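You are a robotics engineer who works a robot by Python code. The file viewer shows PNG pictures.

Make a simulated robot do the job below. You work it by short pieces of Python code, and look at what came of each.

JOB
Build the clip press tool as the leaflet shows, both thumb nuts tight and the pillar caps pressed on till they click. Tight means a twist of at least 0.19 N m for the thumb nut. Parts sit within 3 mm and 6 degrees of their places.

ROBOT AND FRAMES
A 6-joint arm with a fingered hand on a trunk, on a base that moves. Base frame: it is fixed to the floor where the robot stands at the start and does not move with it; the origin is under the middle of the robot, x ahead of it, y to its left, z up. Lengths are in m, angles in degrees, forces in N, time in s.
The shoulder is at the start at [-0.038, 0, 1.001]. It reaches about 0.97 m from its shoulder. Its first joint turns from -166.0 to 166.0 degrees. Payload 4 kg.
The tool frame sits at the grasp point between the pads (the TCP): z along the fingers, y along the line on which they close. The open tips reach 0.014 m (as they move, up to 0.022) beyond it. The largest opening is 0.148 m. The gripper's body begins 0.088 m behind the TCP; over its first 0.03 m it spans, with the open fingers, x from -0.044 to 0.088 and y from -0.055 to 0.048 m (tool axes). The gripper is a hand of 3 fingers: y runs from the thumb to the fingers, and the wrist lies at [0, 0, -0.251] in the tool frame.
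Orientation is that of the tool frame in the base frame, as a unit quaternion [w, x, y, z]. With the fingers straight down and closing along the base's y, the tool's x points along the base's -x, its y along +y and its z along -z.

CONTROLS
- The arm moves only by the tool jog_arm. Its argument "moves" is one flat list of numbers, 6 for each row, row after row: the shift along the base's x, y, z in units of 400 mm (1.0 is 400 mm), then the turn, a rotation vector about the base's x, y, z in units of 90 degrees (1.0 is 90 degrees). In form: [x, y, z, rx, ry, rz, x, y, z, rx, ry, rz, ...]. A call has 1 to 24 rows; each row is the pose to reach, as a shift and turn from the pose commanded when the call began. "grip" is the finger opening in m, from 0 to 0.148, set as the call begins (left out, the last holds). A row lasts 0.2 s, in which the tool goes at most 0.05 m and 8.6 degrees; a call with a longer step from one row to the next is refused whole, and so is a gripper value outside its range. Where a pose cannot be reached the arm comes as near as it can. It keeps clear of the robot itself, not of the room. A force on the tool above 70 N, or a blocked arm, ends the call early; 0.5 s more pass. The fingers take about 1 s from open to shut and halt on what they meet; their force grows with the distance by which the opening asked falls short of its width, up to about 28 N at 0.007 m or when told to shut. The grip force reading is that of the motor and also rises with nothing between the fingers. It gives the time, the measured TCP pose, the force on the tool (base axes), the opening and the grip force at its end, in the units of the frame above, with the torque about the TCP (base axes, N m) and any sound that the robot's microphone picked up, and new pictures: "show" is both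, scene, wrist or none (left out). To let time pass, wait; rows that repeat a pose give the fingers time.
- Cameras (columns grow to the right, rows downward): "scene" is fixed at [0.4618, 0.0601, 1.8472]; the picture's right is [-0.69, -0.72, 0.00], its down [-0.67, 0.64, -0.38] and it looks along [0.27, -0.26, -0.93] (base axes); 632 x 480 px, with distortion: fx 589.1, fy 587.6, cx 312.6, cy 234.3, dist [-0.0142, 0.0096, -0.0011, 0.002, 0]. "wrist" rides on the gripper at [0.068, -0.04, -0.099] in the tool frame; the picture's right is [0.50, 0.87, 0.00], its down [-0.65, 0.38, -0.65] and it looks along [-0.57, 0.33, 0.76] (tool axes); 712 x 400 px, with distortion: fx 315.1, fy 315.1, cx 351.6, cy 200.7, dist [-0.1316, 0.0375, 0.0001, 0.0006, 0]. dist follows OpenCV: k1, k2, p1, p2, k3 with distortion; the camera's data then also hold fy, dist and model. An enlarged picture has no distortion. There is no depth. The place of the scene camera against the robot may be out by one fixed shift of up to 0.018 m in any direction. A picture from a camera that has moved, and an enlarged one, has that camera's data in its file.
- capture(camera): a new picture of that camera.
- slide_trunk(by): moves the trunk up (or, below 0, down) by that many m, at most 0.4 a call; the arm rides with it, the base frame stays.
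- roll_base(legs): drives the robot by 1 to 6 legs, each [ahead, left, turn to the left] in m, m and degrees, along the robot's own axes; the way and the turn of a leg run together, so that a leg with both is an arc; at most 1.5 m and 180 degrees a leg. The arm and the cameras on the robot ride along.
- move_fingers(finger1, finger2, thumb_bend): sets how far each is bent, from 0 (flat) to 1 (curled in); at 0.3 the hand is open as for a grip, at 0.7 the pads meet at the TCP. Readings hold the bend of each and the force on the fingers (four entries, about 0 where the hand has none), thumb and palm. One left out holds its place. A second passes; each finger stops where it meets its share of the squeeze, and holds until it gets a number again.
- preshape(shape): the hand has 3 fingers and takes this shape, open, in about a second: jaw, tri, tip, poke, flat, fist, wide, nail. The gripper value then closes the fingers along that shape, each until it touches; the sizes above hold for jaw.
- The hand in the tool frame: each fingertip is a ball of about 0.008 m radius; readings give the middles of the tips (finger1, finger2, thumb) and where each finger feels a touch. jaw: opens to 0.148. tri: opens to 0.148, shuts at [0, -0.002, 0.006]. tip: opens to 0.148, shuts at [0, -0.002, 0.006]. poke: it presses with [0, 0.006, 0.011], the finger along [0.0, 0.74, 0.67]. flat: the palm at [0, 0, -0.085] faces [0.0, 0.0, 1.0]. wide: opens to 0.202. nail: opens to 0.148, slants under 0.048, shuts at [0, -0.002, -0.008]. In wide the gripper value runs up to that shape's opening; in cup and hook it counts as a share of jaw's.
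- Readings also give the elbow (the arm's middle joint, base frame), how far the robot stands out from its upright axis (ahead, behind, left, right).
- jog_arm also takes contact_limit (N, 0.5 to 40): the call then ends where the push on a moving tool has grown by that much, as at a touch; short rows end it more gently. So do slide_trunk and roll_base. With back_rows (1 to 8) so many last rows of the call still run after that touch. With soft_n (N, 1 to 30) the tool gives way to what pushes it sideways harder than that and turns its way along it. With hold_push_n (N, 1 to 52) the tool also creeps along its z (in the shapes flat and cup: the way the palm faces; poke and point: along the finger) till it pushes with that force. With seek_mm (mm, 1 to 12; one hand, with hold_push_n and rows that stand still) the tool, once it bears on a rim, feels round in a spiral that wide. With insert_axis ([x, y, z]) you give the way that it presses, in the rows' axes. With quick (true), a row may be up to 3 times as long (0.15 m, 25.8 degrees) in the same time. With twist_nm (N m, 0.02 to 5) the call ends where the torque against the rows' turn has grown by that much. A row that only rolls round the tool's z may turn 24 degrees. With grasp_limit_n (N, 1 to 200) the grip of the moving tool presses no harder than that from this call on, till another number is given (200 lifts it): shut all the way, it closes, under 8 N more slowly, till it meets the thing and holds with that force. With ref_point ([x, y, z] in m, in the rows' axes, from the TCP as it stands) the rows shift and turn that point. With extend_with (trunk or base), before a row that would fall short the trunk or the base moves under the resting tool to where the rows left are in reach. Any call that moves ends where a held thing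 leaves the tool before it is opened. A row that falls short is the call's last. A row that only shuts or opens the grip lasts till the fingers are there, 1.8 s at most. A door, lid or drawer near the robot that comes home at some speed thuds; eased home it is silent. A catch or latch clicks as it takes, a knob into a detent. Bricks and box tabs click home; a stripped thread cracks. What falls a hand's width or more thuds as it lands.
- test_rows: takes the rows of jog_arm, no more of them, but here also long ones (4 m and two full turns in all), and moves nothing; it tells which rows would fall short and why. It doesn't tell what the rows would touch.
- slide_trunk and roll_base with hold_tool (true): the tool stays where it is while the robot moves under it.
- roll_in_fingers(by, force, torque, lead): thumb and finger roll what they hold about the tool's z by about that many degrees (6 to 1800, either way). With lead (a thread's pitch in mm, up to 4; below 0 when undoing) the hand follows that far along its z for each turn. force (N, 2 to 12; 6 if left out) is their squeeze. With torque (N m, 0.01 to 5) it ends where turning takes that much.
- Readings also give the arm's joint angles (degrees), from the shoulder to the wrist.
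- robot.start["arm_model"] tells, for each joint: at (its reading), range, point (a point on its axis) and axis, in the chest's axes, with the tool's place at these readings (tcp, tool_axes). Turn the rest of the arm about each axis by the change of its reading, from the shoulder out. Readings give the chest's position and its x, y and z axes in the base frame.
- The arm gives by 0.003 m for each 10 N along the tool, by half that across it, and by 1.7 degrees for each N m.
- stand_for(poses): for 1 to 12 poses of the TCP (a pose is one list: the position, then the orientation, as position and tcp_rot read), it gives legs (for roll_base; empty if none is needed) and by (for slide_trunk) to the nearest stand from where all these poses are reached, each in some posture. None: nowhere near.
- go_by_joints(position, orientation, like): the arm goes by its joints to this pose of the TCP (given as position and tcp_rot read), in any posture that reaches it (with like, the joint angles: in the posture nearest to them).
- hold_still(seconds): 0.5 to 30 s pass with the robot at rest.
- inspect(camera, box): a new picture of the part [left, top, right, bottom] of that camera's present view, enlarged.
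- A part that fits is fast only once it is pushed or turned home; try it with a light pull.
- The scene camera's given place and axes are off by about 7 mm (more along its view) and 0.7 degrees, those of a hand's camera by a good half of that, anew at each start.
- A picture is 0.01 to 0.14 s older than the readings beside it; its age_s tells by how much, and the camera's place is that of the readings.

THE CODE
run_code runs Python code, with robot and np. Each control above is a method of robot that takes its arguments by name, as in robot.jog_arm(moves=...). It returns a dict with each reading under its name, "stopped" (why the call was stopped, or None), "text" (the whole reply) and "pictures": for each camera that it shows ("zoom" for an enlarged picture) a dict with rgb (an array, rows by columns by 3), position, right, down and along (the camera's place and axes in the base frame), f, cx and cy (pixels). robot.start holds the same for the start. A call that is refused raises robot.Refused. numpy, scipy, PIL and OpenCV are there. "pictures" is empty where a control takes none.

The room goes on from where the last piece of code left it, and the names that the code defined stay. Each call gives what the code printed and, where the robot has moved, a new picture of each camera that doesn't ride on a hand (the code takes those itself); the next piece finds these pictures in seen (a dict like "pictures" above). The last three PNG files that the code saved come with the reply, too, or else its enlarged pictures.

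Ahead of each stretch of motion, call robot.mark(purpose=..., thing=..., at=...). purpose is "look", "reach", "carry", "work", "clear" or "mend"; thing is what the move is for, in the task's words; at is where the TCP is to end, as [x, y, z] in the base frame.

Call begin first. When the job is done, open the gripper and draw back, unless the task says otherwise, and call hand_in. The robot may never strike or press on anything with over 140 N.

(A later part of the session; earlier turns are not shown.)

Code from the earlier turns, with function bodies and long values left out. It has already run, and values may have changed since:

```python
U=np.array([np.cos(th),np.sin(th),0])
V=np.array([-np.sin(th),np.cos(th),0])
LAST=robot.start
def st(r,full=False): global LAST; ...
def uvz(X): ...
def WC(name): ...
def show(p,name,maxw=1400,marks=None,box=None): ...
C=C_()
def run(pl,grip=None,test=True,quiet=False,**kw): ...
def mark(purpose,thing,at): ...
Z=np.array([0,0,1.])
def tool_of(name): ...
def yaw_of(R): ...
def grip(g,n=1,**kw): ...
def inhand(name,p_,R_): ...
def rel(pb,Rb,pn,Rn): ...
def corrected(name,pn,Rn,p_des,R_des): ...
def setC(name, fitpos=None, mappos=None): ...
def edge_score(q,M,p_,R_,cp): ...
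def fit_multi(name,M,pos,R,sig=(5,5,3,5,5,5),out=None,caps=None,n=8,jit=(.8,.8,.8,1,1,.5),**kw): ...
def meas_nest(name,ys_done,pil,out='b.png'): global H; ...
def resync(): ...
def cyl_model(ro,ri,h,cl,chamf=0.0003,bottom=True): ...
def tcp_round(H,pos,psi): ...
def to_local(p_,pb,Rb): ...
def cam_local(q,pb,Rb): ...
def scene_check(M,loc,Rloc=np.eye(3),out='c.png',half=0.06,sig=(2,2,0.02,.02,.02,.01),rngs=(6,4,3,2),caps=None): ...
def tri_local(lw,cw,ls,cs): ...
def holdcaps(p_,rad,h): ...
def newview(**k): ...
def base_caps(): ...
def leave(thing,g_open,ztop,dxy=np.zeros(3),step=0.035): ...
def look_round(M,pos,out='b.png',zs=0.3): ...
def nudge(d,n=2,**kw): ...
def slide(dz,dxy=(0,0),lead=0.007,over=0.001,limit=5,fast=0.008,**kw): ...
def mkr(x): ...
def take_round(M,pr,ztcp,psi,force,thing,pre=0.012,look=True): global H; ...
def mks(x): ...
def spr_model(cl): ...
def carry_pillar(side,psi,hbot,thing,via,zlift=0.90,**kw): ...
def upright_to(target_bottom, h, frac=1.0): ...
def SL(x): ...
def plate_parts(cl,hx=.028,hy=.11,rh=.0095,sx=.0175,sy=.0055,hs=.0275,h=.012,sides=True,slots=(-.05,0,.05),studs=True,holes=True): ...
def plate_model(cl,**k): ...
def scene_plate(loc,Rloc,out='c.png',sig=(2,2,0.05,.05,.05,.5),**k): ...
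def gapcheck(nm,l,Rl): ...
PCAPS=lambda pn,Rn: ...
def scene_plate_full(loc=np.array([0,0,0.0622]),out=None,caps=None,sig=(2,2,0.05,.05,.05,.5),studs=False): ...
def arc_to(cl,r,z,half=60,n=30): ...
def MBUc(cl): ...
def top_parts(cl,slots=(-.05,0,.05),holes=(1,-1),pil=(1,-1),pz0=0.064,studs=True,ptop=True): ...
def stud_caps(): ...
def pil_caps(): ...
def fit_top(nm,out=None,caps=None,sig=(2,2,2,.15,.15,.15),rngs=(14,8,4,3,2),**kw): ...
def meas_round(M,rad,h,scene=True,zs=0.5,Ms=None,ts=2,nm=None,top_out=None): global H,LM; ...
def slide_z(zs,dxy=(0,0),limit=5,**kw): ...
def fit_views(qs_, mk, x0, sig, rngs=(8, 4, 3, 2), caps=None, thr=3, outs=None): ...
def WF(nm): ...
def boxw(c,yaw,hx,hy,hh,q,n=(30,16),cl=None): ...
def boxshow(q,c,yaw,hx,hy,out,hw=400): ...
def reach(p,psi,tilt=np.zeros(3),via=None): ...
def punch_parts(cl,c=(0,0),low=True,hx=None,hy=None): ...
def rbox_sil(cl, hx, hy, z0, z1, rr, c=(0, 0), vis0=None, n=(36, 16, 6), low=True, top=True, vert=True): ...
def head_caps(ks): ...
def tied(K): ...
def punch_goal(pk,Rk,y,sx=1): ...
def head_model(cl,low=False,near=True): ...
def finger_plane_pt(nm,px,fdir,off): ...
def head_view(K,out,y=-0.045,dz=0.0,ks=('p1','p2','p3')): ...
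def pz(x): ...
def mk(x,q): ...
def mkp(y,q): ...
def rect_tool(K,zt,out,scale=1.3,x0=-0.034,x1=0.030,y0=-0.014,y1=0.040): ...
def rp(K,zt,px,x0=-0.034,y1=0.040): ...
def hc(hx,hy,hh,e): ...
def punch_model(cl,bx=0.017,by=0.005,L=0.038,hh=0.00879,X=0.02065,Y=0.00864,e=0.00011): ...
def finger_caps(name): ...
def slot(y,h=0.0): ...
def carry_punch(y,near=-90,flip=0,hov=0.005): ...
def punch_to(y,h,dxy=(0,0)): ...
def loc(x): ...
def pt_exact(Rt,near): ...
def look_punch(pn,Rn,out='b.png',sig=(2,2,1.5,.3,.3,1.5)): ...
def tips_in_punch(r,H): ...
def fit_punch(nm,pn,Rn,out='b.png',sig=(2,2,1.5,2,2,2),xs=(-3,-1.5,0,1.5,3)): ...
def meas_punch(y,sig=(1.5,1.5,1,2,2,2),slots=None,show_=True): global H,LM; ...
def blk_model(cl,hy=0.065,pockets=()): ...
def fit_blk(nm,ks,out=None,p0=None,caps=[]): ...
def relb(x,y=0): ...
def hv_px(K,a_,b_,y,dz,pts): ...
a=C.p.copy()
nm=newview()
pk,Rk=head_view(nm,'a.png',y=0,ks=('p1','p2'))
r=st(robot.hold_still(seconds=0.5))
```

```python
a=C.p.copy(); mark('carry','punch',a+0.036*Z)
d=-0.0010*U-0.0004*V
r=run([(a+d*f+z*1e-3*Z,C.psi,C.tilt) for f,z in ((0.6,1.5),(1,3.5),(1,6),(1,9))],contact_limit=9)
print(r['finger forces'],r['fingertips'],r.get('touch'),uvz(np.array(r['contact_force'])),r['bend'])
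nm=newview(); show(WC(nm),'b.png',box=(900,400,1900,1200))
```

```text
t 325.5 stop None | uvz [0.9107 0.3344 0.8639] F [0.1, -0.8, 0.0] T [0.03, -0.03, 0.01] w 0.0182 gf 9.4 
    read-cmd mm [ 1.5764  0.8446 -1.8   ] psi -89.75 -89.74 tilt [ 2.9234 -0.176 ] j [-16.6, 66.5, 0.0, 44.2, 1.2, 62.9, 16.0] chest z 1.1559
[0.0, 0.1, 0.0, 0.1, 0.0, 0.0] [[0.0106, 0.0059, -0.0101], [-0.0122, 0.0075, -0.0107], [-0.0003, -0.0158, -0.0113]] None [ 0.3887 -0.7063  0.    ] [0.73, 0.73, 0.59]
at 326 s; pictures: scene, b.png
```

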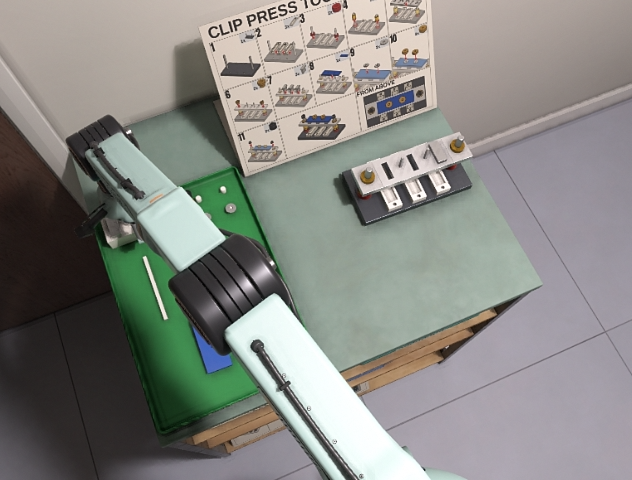

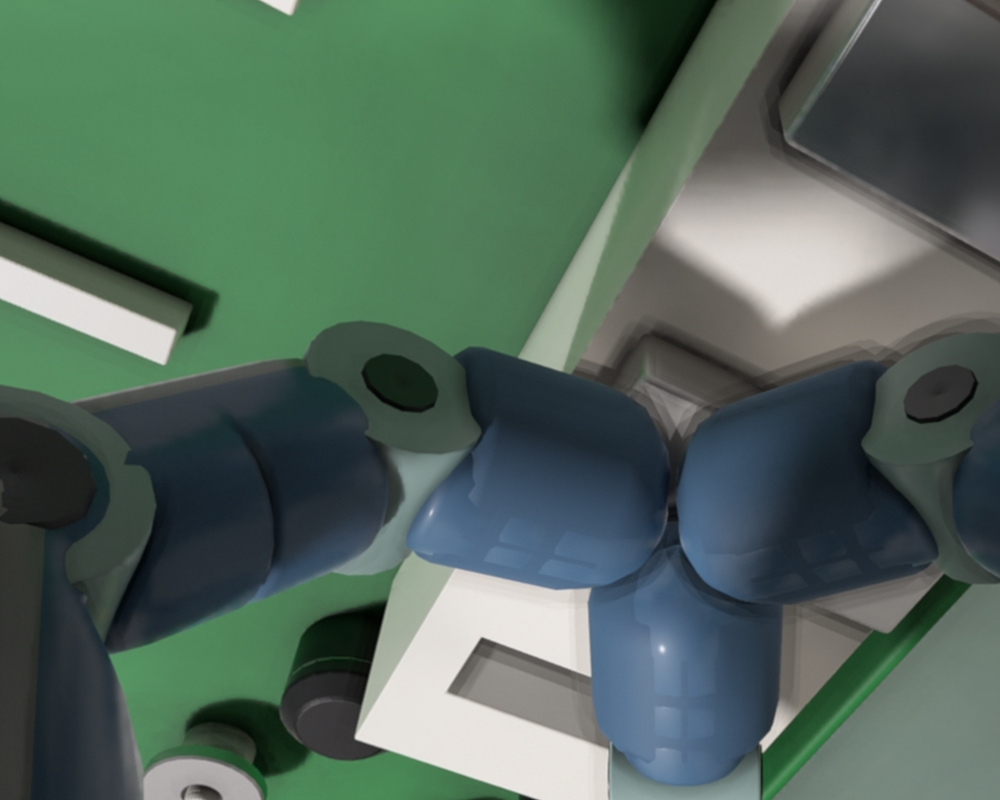

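```python
import linecache
a=C.p.copy(); 
g=pk+Rk@np.array([0.0006,0.0052,0.0135]); print(uvz(a),uvz(g),uvz(np.array(LAST['position'])))
mark('mend','punch',g-0.0135*Z)
t0=C.tilt.copy(); n=11
pl=[]
for i in range(1,n+1):
    f=i/n; s=min(1,i/3)
    p=a+(g-a)*np.array([f,f,s])
    pl.append((p,-89.7+(0.3+89.7)*(0.3/n if i==1 else (i-0.7)/(n-0.7)) if False else -89.7+90.0*[0.02,0.08,0.17,0.265,0.36,0.455,0.55,0.645,0.74,0.835,0.93][i-1],t0*(1-f)))
pl.append((g,0.3,np.zeros(3)))
r=run(pl,grip=0.040)
nm=newview(); pk,Rk=head_view(nm,'a.png',y=0,ks=('p1','p2'))
P,R=tool_of(nm); print(relb(LAST['fingertips']),uvz(np.array(LAST['contact_force'])),LAST['finger forces']); show(WC(nm),'b.png')
```

```text
[0.9091 0.3336 0.8657] [0.9204 0.34   0.8691] [0.9107 0.3344 0.8639]
t 328.8 stop None | uvz [0.9225 0.3413 0.867 ] F [-0.7, 0.1, -0.3] T [0.01, -0.01, 0.02] w 0.0404 gf 0.0 
    read-cmd mm [ 2.0929  1.2704 -2.0769] psi 0.5 0.3 tilt [0.1124 0.0221] j [-17.8, 71.9, 0.0, 32.2, -1.6, 70.5, -72.1] chest z 1.1559
score 0.89 fit w103 uvz [0.9173 0.3359 0.8555] dx [-0.   -0.   -0.01  0.02 -0.03  0.01] sd [0.04 0.03 0.07 0.08 0.06 0.04] n 279 med 0.15 inl 0.9
TCP rel head foot mm [ 2.0711  4.7218 10.558 ]
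[[-21.   19.   18.1]
 [ 25.6  19.2  18.7]
 [  1.5 -23.7  18.3]] [-0.6874 -0.1659 -0.3   ] [0.0, 0.0, 0.0, 0.0, 0.0, 0.1]
at 329 s; pictures: scene, a.png, b.png
```

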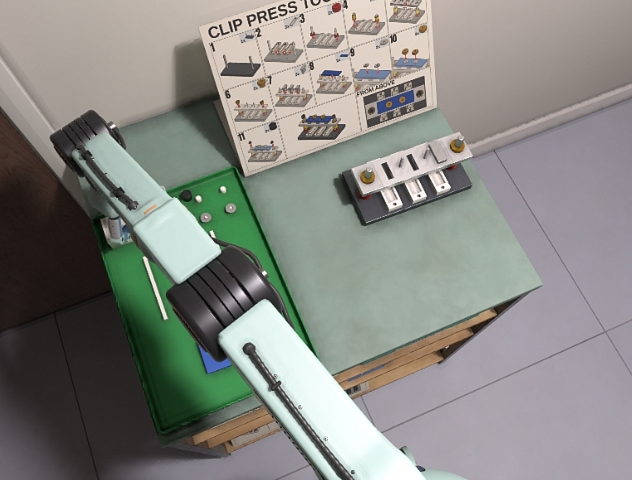

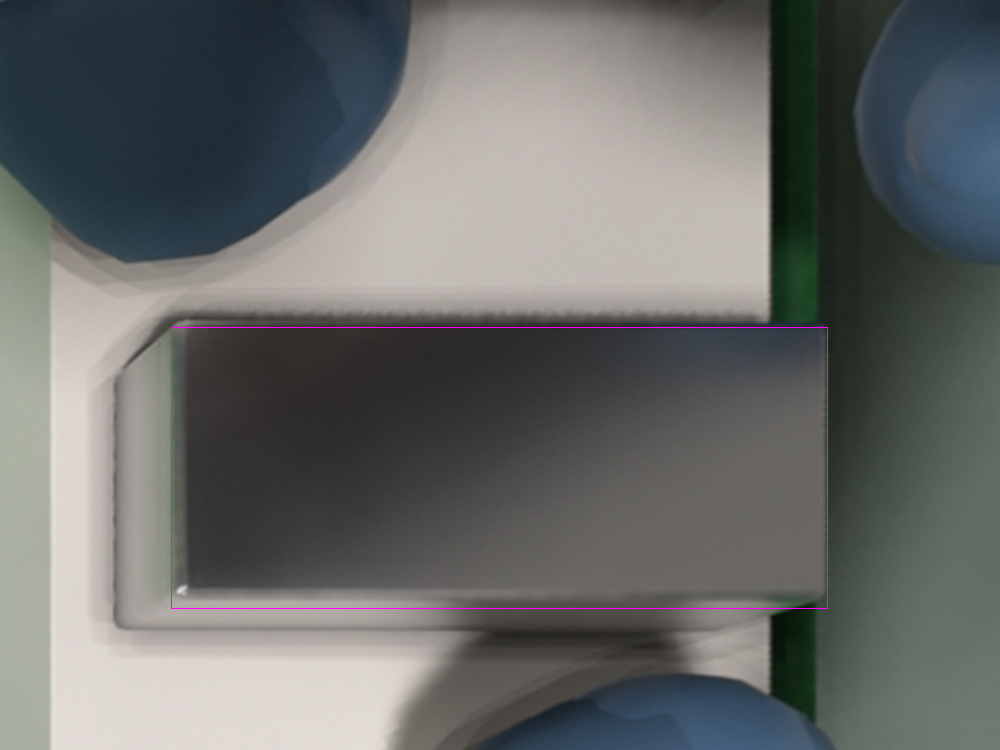

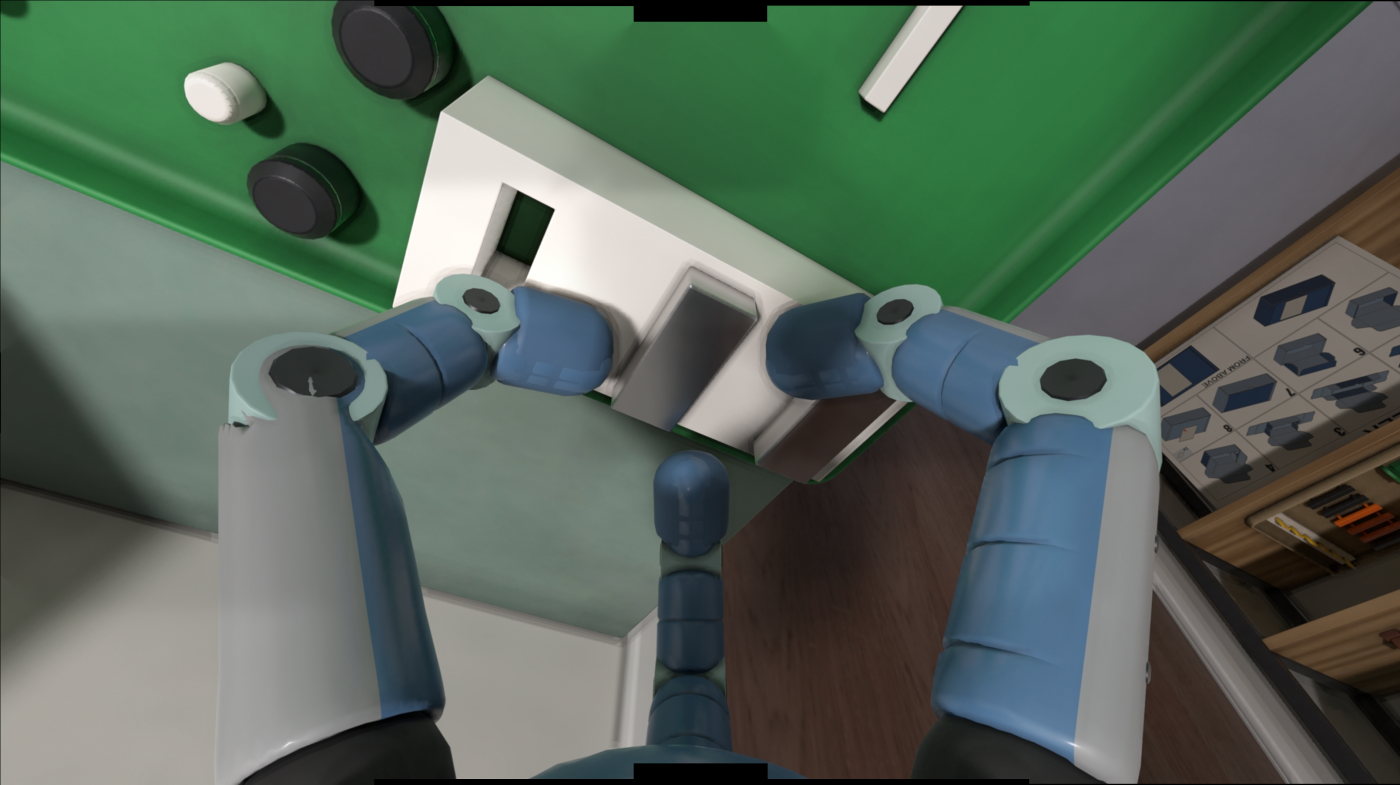

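```python
a=C.p.copy(); d=Rk@np.array([-0.0021,0.0009,0])
mark('reach','punch',a+d-0.011*Z)
r=run([(a+d*f-z*1e-3*Z,C.psi,C.tilt) for f,z in ((0.7,2),(1,5.5),(1,8.5),(1,10.3),(1,11.5),(1,12.5))],contact_limit=3)
nm=newview(); pk,Rk=head_view(nm,'a.png',y=0,ks=('p1','p2'))
P,R=tool_of(nm); print(relb(LAST['fingertips']),uvz(np.array(LAST['contact_force'])),LAST['finger forces'],LAST.get('touch'))
```

```text
t 330.9 stop stopped in row 6: the force on the tool changed by as much as was asked; the commanded pose now lies on the row's line, as far along as the tool got | uvz [0.9196 0.3408 0.8563] F [0.2, 0.1, -0.1] T [0.0, 0.0, 0.02] w 0.0408 gf 0.0 
    stopped in row 6: the force on the tool changed by as much as was asked; the commanded pose now lies on the row's line, as far along as the tool got
score 0.91 fit w104 uvz [0.9191 0.3354 0.8549] dx [-0.01  0.    0.01 -0.   -0.03  0.01] sd [0.05 0.03 0.08 0.08 0.06 0.05] n 215 med 0.13 inl 0.92
TCP rel head foot mm [-0.5071  5.6145 -0.4363]
[[-25.1  19.6   7.7]
 [ 23.1  20.    7.7]
 [ -1.1 -22.8   7.3]] [ 0.1489  0.1669 -0.1   ] [0.1, 0.4, 0.2, 0.0, 0.3, 0.0] [None, [-0.0229, 0.0079, 0.0002], None]
at 331 s; pictures: scene, a.png
```

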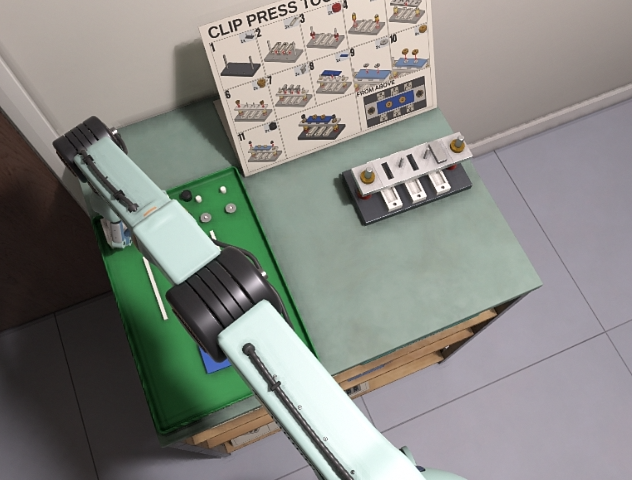

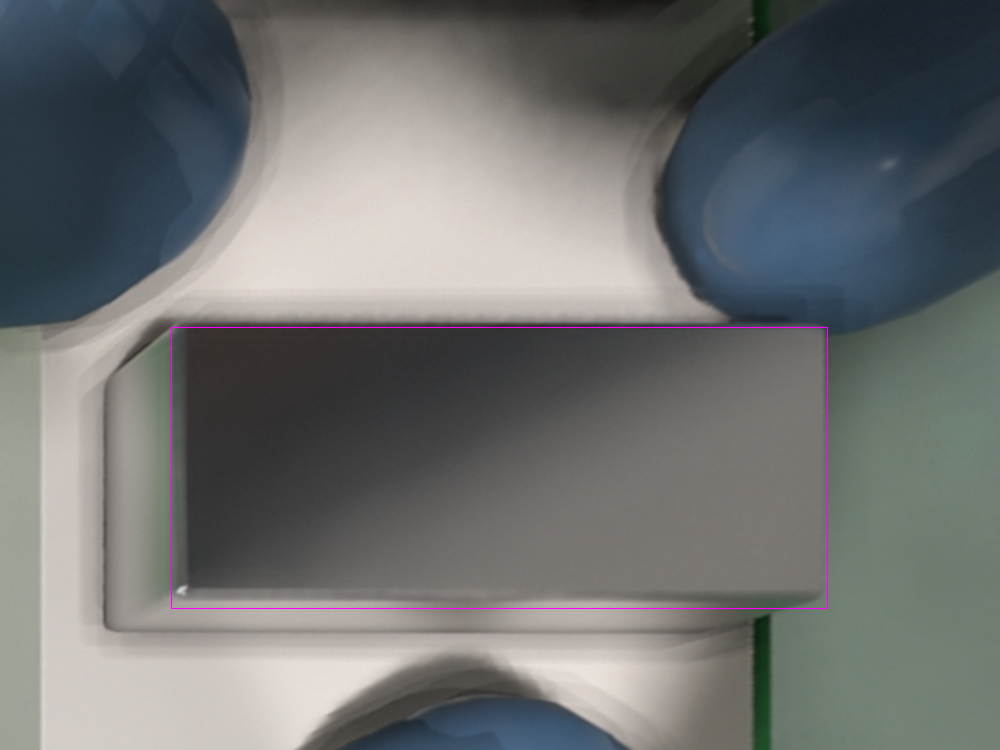

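```python
r=grip(0.0,n=3,grasp_limit_n=8,hold_push_n=3)
nm=newview(); pk,Rk=head_view(nm,'a.png',y=0,ks=('p1','p2'))
P,R=tool_of(nm); print(relb(LAST['fingertips']),uvz(np.array(LAST['contact_force'])),uvz(np.array(LAST['ft_torque'])),LAST['finger forces'],LAST.get('touch'),[l for l in r['text'].split('\n') if 'mean' in l])
```

```text
t 332.4 stop None | uvz [0.9198 0.3416 0.8539] F [0.8, -0.7, 2.1] T [-0.07, 0.01, -0.02] w 0.0228 gf 8.4 
    ['t: 332.4', 'position: [0.9809, -0.0227, 0.8539]']
    tips [[0.0125, 0.0091, -0.0092], [-0.0121, 0.0089, -0.01], [0.0, -0.0213, -0.0088]] ff [3.7, 3.7, 0.1, 0.1, 9.6] touch [[0.0116, 0.0025, -0.0064], [-0.0114, 0.0025, -0.0061], [-0.0003, -0.0173, -0.0072]]
score 0.87 fit w105 uvz [0.9183 0.3364 0.856 ] dx [-0.01  0.01  0.01 -0.02 -0.02 -0.  ] sd [0.04 0.03 0.07 0.07 0.05 0.04] n 247 med 0.13 inl 0.88
TCP rel head foot mm [-0.4693  5.5614 -1.5793]
[[-12.8  14.8   7.7]
 [ 11.8  14.3   8.4]
 [ -0.6 -15.8   7.2]] [ 1.0021 -0.3546  2.1   ] [-0.0687 -0.0166 -0.02  ] [3.7, 3.7, 0.1, 0.1, 9.6, 0.0] [[0.0116, 0.0025, -0.0064], [-0.0114, 0.0025, -0.0061], [-0.0003, -0.0173, -0.0072]] ['mean force: [0.43, 0.1, 3.37]']
at 332 s; pictures: scene, a.png
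```

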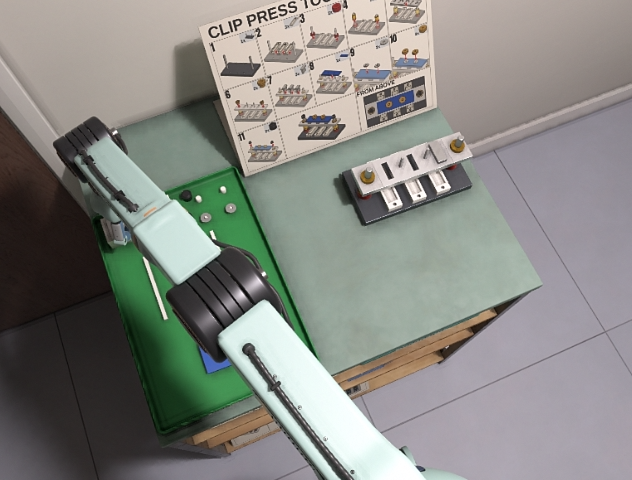

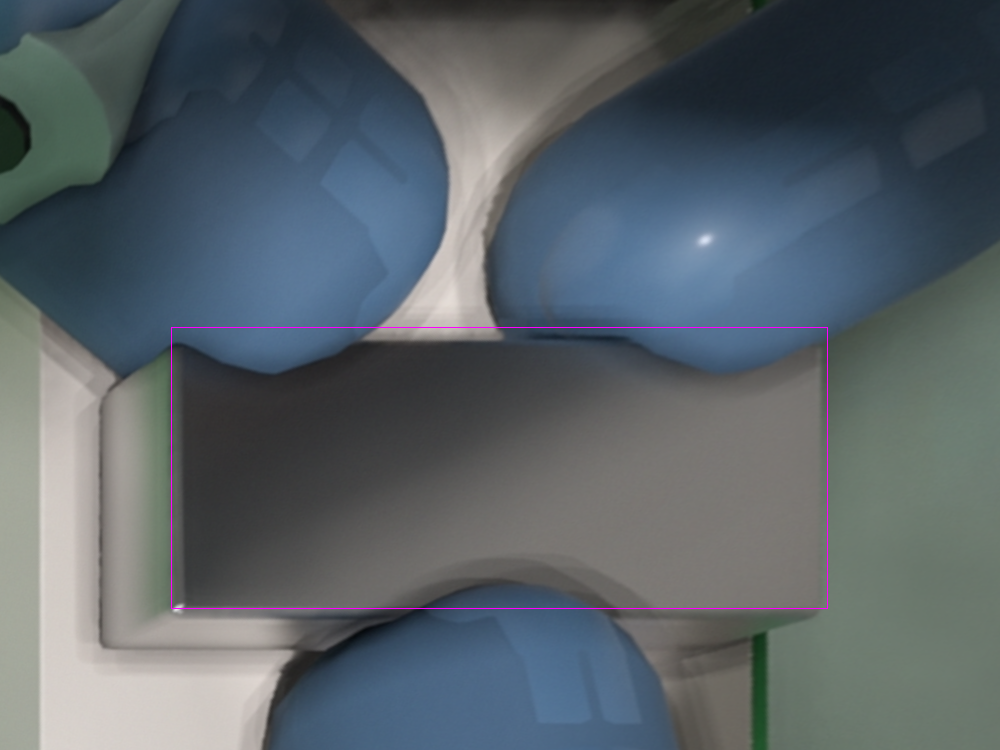

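```python
a=C.p.copy(); mark('carry','punch',a+0.037*Z)
r=run([(a+z*1e-3*Z+0.0003*V*min(1,z/4),C.psi,C.tilt) for z in (2,4.5,8,12)],contact_limit=9)
print(r['finger forces'],r['fingertips'],r.get('touch'),uvz(np.array(r['contact_force'])),r['bend'])
nm=newview(); show(WC(nm),'b.png',box=(900,400,1900,1200))
```

```text
t 333.6 stop None | uvz [0.9186 0.3419 0.8645] F [-0.2, 0.6, -1.7] T [-0.01, -0.01, 0.02] w 0.0202 gf 7.9 
    read-cmd mm [-1.188  -0.0194 -1.4   ] psi 0.38 0.3 tilt [0.1124 0.0219] j [-17.9, 71.1, 0.0, 34.1, -1.6, 69.3, -71.7] chest z 1.1559
[4.4, 4.9, 0.0, 0.0, 9.1, 0.1] [[0.0125, 0.0091, -0.0092], [-0.0107, 0.0096, -0.0099], [0.0004, -0.021, -0.0081]] [[0.0103, 0.0021, -0.0053], [-0.0106, 0.0029, -0.0049], [-0.0004, -0.0152, -0.0073]] [-0.4077  0.4835 -1.7   ] [0.72, 0.72, 0.56]
at 334 s; pictures: scene, b.png
```

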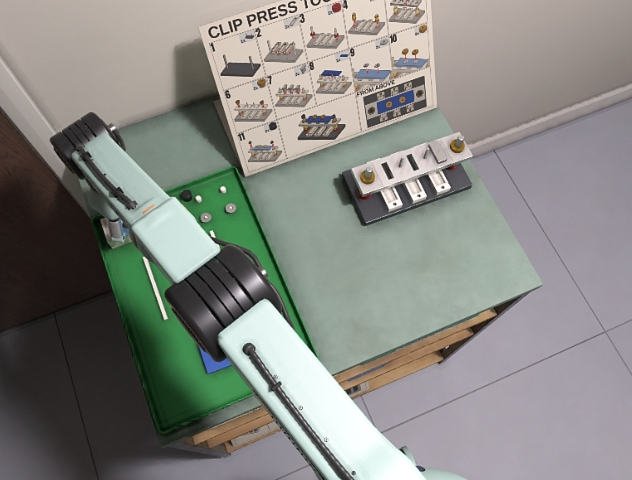

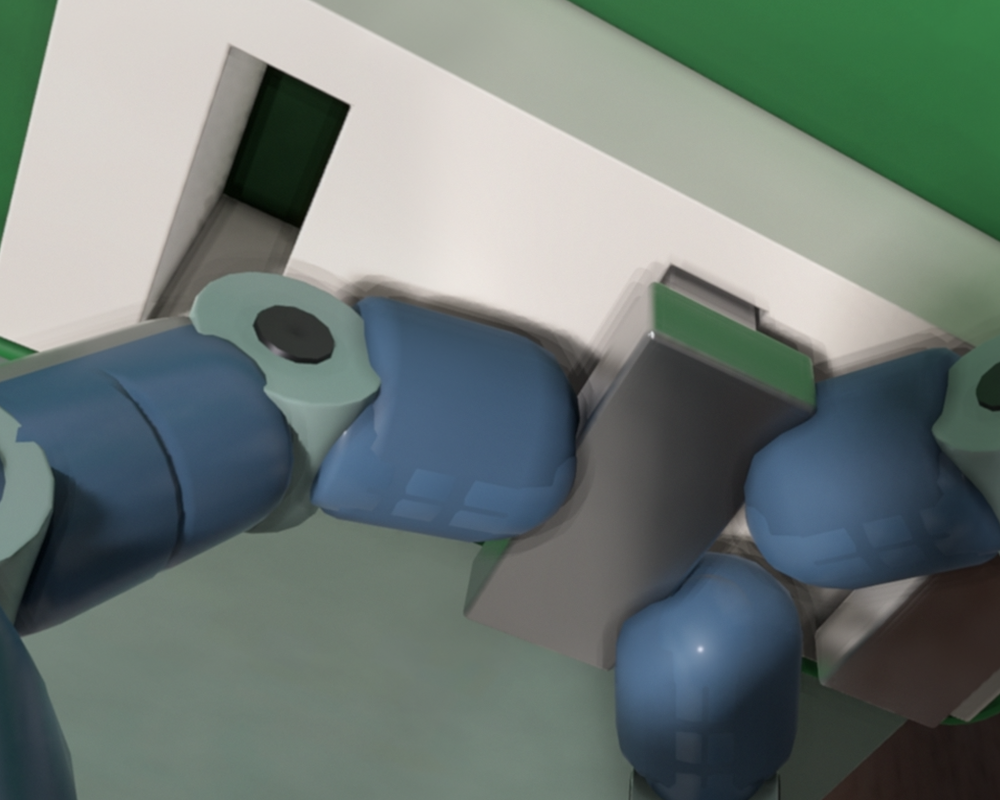

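```python
P,R=tool_of(nm); pk,Rk=fit_blk(nm,('p1',),caps=[(P+R@np.array([-0.02,-0.006,-0.004]),P+R@np.array([0.02,-0.006,-0.004]),0.014)])
pn,Rn=fit_punch(nm,P+R@np.array([0,-0.006,-0.0100]),Rk,out='a.png',sig=(2,2,2,2,2,2),xs=(-1,0,1)); H=inhand(nm,pn,Rn); rel(pk,Rk,pn,Rn); print(tips_in_punch(LAST,H))
a=C.p.copy()
r=run([(a+z*1e-3*Z,C.psi,C.tilt) for z in (4,9,14,19,23,26.5)],contact_limit=8)
print(r['finger forces'],r['fingertips'],r.get('touch'),uvz(np.array(r['contact_force'])),r['bend'])
nm=newview(); show(WC(nm),'c.png',box=(900,400,1900,1200))
P,R=tool_of(nm); pn,Rn=fit_punch(nm,P+R@H[0],R@H[1],out='b.png',sig=(2,2,2,4,4,3),xs=(-1,0,1)); H=inhand(nm,pn,Rn); rel(pk,Rk,pn,Rn); print(tips_in_punch(LAST,H))
```

```text
score 0.88 fit w106 uvz [0.9191 0.3371 0.8564] dx [-0.   -0.01 -0.01  0.01 -0.04  0.01] sd [0.04 0.03 0.08 0.07 0.06 0.04] n 259 med 0.15 inl 0.88
score 0.5 fit w106 uvz [0.9195 0.3368 0.8749] dx [-0.01 -0.02  0.    0.23 -0.01  0.13] sd [0.11 0.12 0.15 0.23 0.15 0.32] n 143 med 0.7 inl 0.66
in hand mm [-0.9054 -6.0513 -9.3288] axis z in tool [ 0.68   -2.1586] yaw 177.49
rel mm [ 0.48 -0.33 18.5 ] rot [ 2.34 -0.51  2.  ]
[[-12.7  15.7  -0.5]
 [ 10.5  15.2  -0.1]
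 [ -2.  -14.9  -0.6]]
t 335.2 stop None | uvz [0.9194 0.3425 0.8924] F [0.4, 0.9, -0.9] T [0.01, 0.03, 0.02] w 0.0204 gf 8.3 
    read-cmd mm [-0.3697  0.6291  0.    ] psi 0.14 0.3 tilt [ 0.2468 -0.0691] j [-17.9, 68.8, 0.0, 34.6, -1.6, 71.2, -71.7] chest z 1.1559
[4.5, 5.6, 0.1, 0.0, 9.9, 0.0] [[0.0126, 0.0093, -0.0087], [-0.0108, 0.0071, -0.0089], [-0.0001, -0.0207, -0.0092]] [[0.0109, 0.0019, -0.0062], [-0.0099, 0.002, -0.0056], [0.0007, -0.0156, -0.0075]] [ 0.0389  0.9841 -0.9   ] [0.72, 0.72, 0.55]
score 0.82 fit w107 uvz [0.9204 0.3351 0.9022] dx [-0.   -0.03  0.01  0.01 -0.01 -0.1 ] sd [0.19 0.14 0.35 0.17 0.22 0.22] n 144 med 0.19 inl 0.83
in hand mm [-0.4536 -6.6771 -9.852 ] axis z in tool [0.523  1.3478] yaw -179.85
rel mm [ 1.38 -2.   45.8 ] rot [-1.25 -0.23 -0.79]
[[-13.1  16.   -0.7]
 [ 10.3  13.8  -0.7]
 [ -0.3 -14.   -1. ]]
at 335 s; pictures: scene, a.png, c.png, b.png
```

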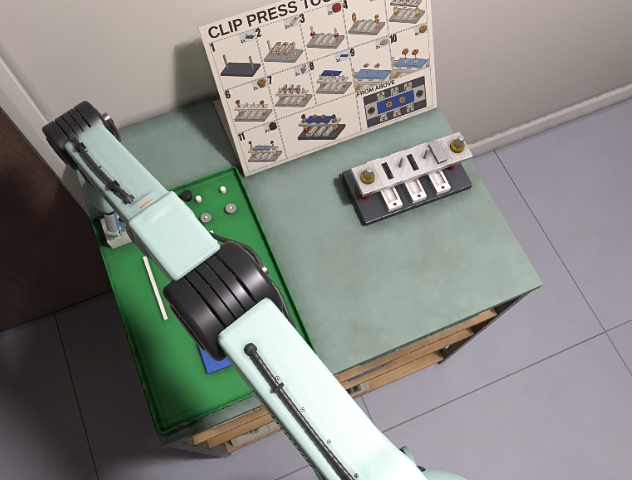

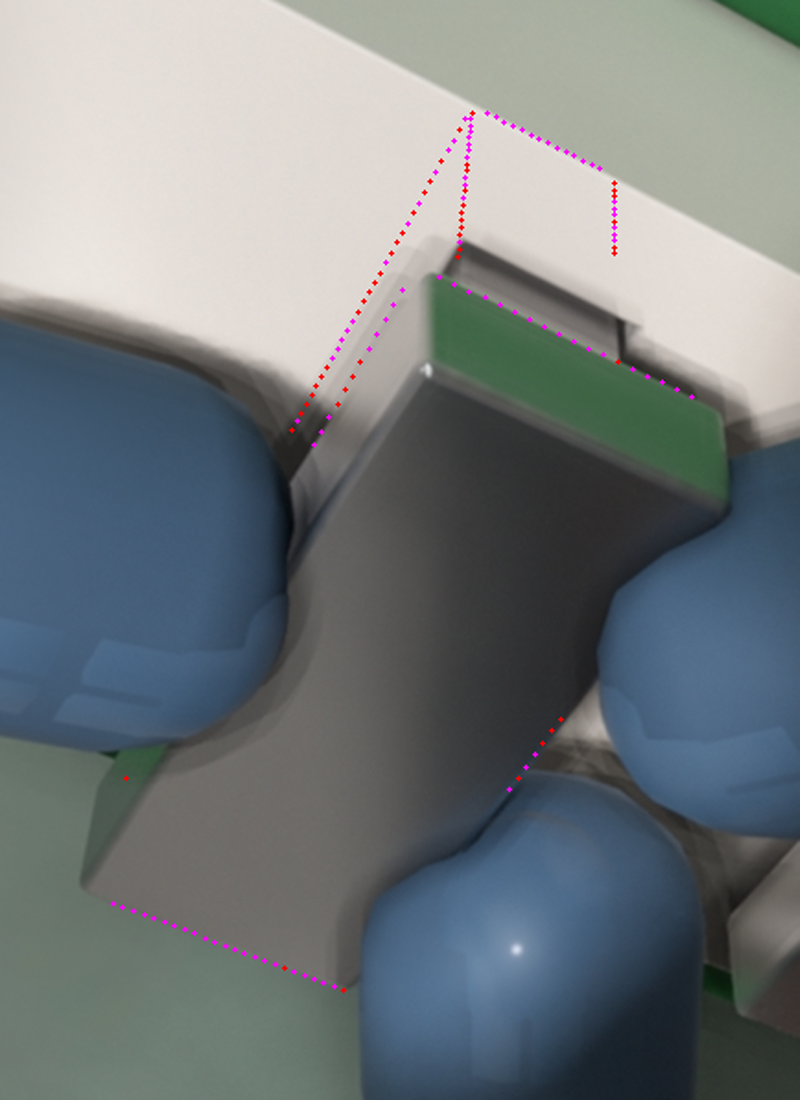

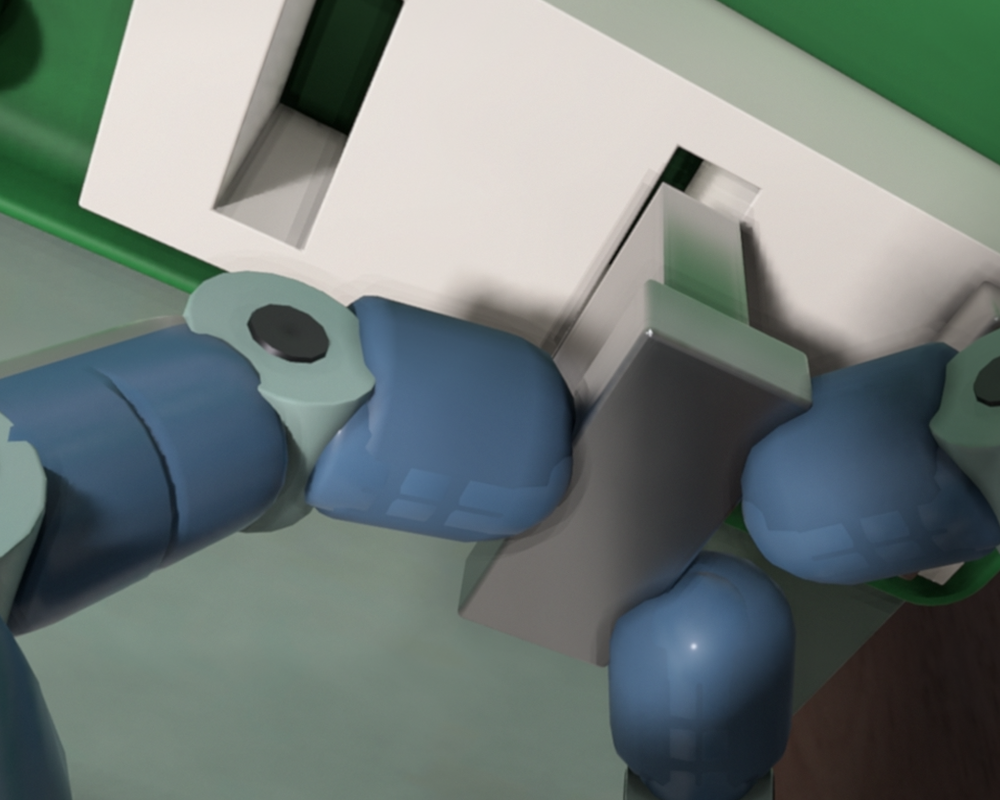

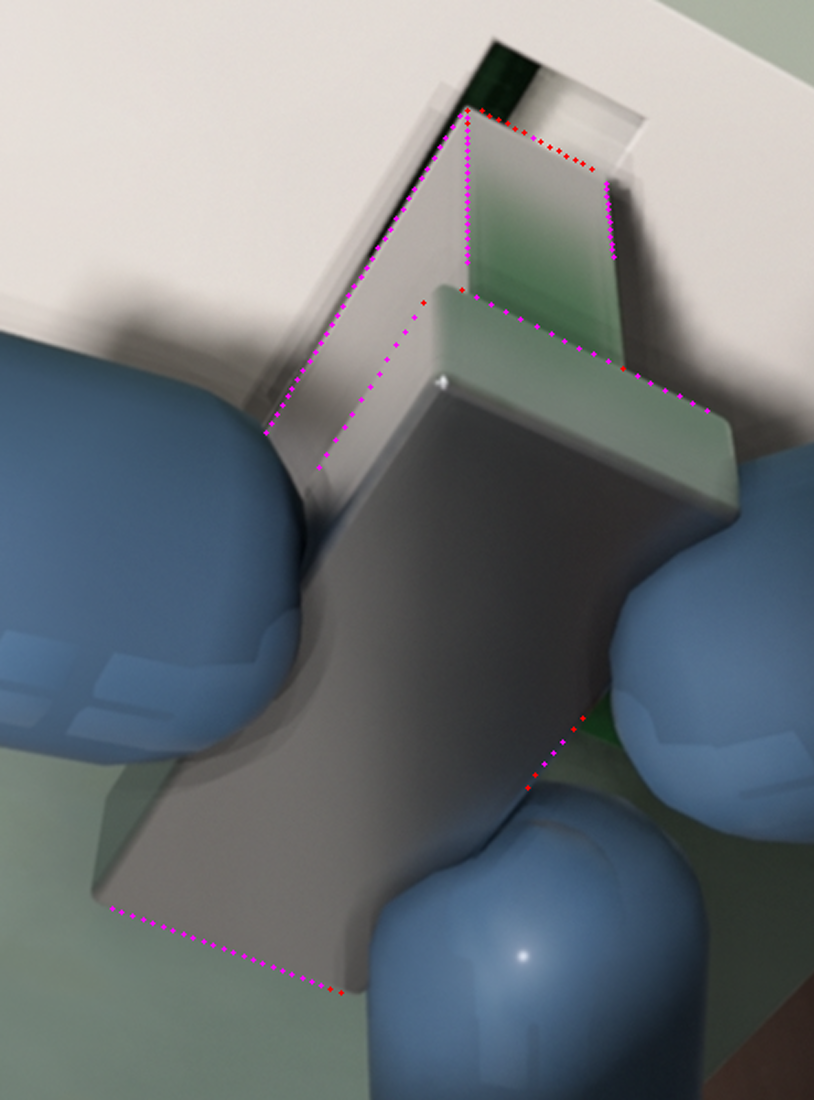

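```python
g,ps,tl=corrected(nm,pn,Rn,pk+Rk@np.array([0.0,-0.022,0.040]),Rk)
print(uvz(g-C.p)*1000,ps,uvz(tl))
mark('carry','punch',g)
a=C.p.copy(); tl=tl*np.array([1,1,0]); t0=C.tilt.copy(); p0=C.psi
dz=(a-g)[2]
pl=[(np.r_[(a+(g-a)*f)[:2],g[2]+h],p0+(ps-p0)*f,t0+(tl-t0)*f) for f,h in ((0.2,dz),(0.5,dz),(0.8,dz-0.0008),(0.97,0.0035),(1,0.0015),(1,0.0),(1,-0.001),(1,-0.002))]
r=run(pl,contact_limit=2)
print(r['finger forces'],r['fingertips'],r.get('touch'),uvz(np.array(r['contact_force'])),r['bend'])
nm=newview(); P,R=tool_of(nm); pn,Rn=fit_punch(nm,P+R@H[0],R@H[1],out='b.png',sig=(2,2,2,4,4,3),xs=(-1,0,1)); H=inhand(nm,pn,Rn)
def pcaps(pn,Rn): return [(pn+Rn@np.array([-.015,0,z]),pn+Rn@np.array([.015,0,z]),r_) for z,r_ in((-.004,.011),(-.015,.007),(-.024,.007),(-.033,.0065))]
pk,Rk=fit_blk(nm,('p1',),out='a.png',caps=pcaps(pn,Rn)); rel(pk,Rk,pn,Rn); print(tips_in_punch(LAST,H))
```

```text
[ -1.2112 -19.8051  -5.681 ] 1.0888663946795987 [1.2388 0.252  0.    ]
t 337.7 stop stopped in row 8: the force on the tool changed by as much as was asked; the commanded pose now lies on the row's line, as far along as the tool got | uvz [0.9176 0.3214 0.8848] F [0.1, 0.6, -0.3] T [0.01, 0.0, 0.02] w 0.0204 gf 7.9 
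    stopped in row 8: the force on the tool changed by as much as was asked; the commanded pose now lies on the row's line, as far along as the tool got
[4.5, 5.9, 0.0, 0.1, 10.1, 0.0] [[0.0126, 0.0093, -0.0087], [-0.0108, 0.0071, -0.0089], [-0.0001, -0.0207, -0.0092]] [[0.0115, 0.0018, -0.0058], [-0.0108, 0.0018, -0.0046], [0.0002, -0.016, -0.0078]] [-0.1289  0.5945 -0.3   ] [0.72, 0.72, 0.55]
score 0.81 fit w108 uvz [0.9177 0.3144 0.8951] dx [ 0.01  0.02 -0.01 -0.03  0.    0.  ] sd [0.11 0.14 0.17 0.2  0.13 0.22] n 142 med 0.37 inl 0.88
in hand mm [-0.4474 -6.5764 -9.8559] axis z in tool [0.5961 1.4472] yaw 179.93
score 0.8 fit w108 uvz [0.9193 0.3356 0.856 ] dx [ 0.01  0.   -0.04  0.04 -0.02  0.02] sd [0.06 0.03 0.15 0.11 0.07 0.05] n 306 med 0.17 inl 0.8
rel mm [ -1.76 -21.19  39.09] rot [-0.61 -0.03  0.03]
[[-13.   15.9  -0.6]
 [ 10.4  13.7  -0.7]
 [ -0.4 -14.1  -1. ]]
at 338 s; pictures: scene, b.png, a.png
```

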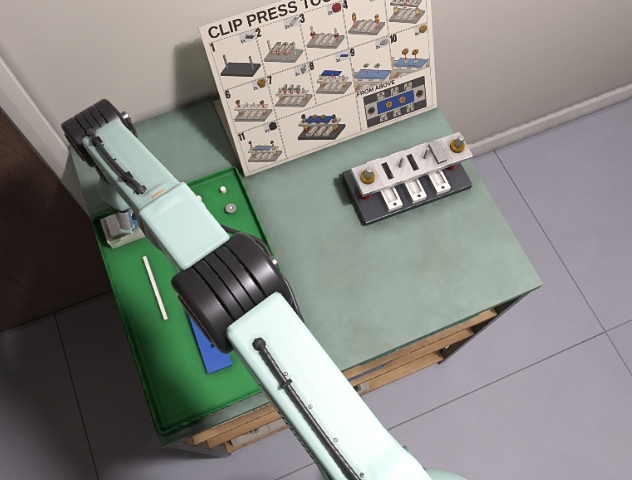

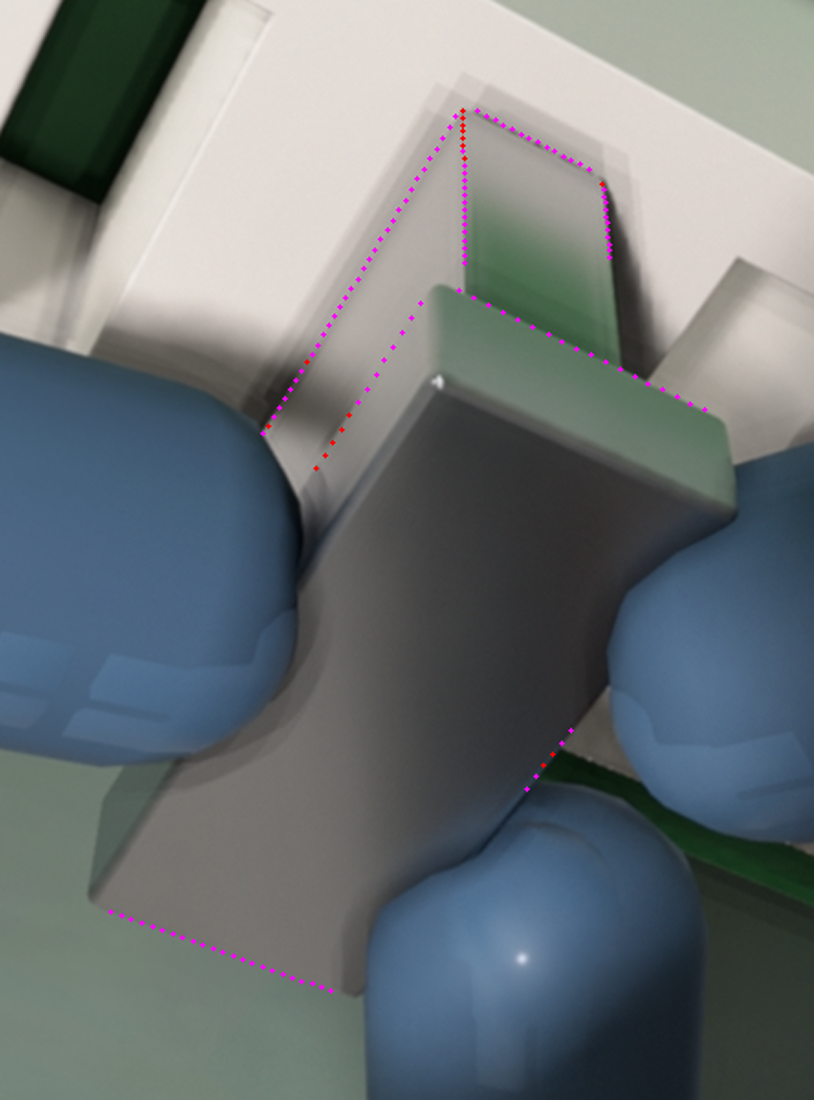

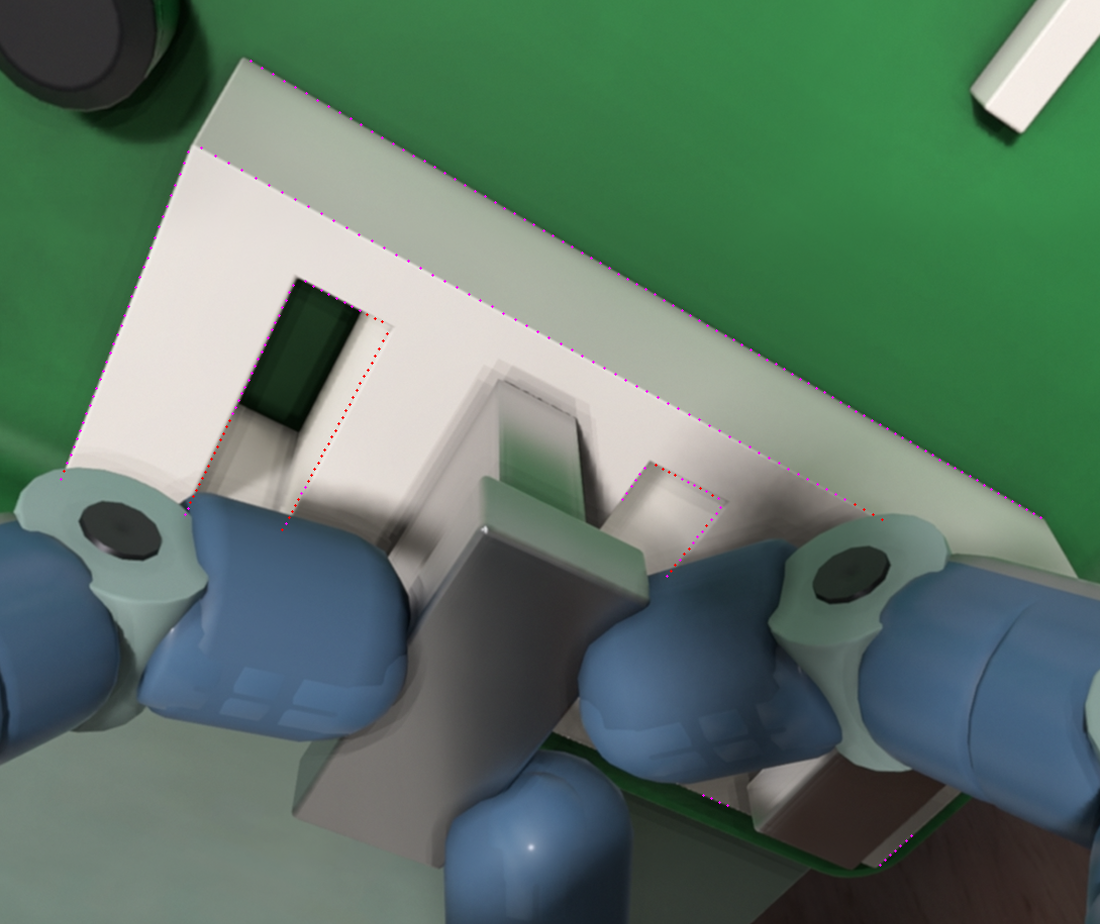

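```python
resync()
mark('clear','punch',C.p)
r=grip(0.044,grasp_limit_n=20)
nm,pn,Rn,H=look_punch(pk+Rk@np.array([-0.0017,-0.0211,0.0393]),Rk,sig=(2,2,1.5,.5,.5,1.5)); rel(pk,Rk,pn,Rn)
```

```text
t 339.0 stop None | uvz [0.9175 0.3215 0.8847] F [0.4, -0.4, -0.7] T [-0.02, 0.01, 0.0] w 0.0466 gf 0.1 
    tips [[0.0259, 0.016, -0.0078], [-0.0256, 0.0151, -0.0077], [0.0001, -0.0298, -0.0085]] ff [0.0, 0.0, 0.0, 0.1, 0.0] touch None
score 0.79 fit w109 uvz [0.9181 0.3135 0.894 ] dx [ 0.02  0.   -0.04  0.02 -0.01 -0.  ] sd [0.12 0.08 0.21 0.1  0.12 0.11] n 222 med 0.33 inl 0.81
in hand mm [-0.3994 -7.1029 -9.9286] axis z in tool [0.4476 0.9099] yaw -179.92
rel mm [ -1.38 -22.    38.  ] rot [ 0.26 -0.17 -0.15]
at 339 s; pictures: scene, b.png
```

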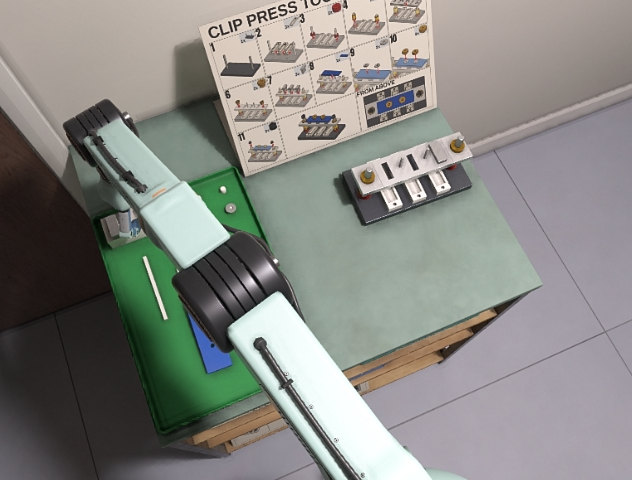

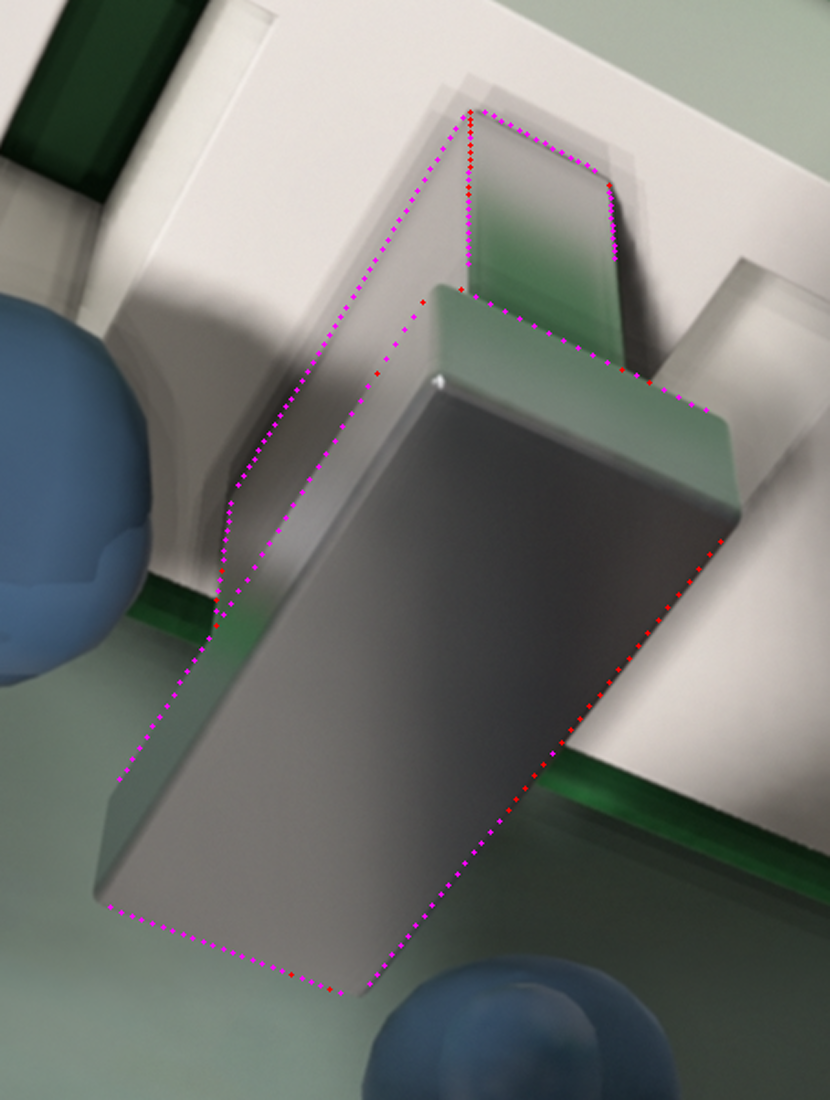

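```python
P,R=tool_of(nm); g=C.p+(pn+Rn@np.array([0.0073,0,0.0013])-P); ps=yaw_of(Rn)-90; print(uvz(g),ps,uvz(C.p))
mark('reach','punch',g)
a=C.p.copy(); t0=C.tilt.copy(); p0=C.psi
fr=[0,0.03,0.10,0.19,0.285,0.38,0.475,0.57,0.665,0.76,0.85,0.93,0.98,1.0]
pl=[(np.r_[(a+(g-a)*f)[:2],a[2]+(g[2]-a[2])*min(1,(i+1)/3)],p0+(ps-p0)*f,t0*(1-f)) for i,f in enumerate(fr)]
r=run(pl,grip=0.080); print(r['fingertips'])
nm,pn,Rn,H=look_punch(pn,Rn,sig=(3,3,2,.3,.3,1.5)); print(tips_in_punch(LAST,H))
```

```text
[0.9254 0.3142 0.8959] -89.3882092407779 [0.9176 0.3214 0.8848]
t 342.1 stop None | uvz [0.9269 0.3137 0.897 ] F [0.4, -0.6, 0.5] T [0.0, 0.02, -0.02] w 0.0796 gf 0.0 
    read-cmd mm [ 1.5005 -0.4578  1.0954] psi -89.24 -89.39 tilt [ 0.1905 -0.1274] j [-15.8, 67.3, 0.0, 36.9, -1.6, 70.2, 15.6] chest z 1.1559
[[0.0407, 0.0239, 0.0067], [-0.0416, 0.0234, 0.0062], [-0.0001, -0.0476, 0.0063]]
score 0.87 fit w110 uvz [0.9172 0.3137 0.8957] dx [-0.04  0.2   0.25 -0.18 -0.03  0.01] sd [0.06 0.14 0.2  0.11 0.15 0.16] n 222 med 0.25 inl 0.87
in hand mm [-0.7975 -7.3742  0.7221] axis z in tool [ 0.8865 -0.2221] yaw 89.88
[[ 31.3  41.5  -5.5]
 [ 30.7 -40.8  -6.2]
 [-40.2   0.9  -5.4]]
at 342 s; pictures: scene, b.png
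```

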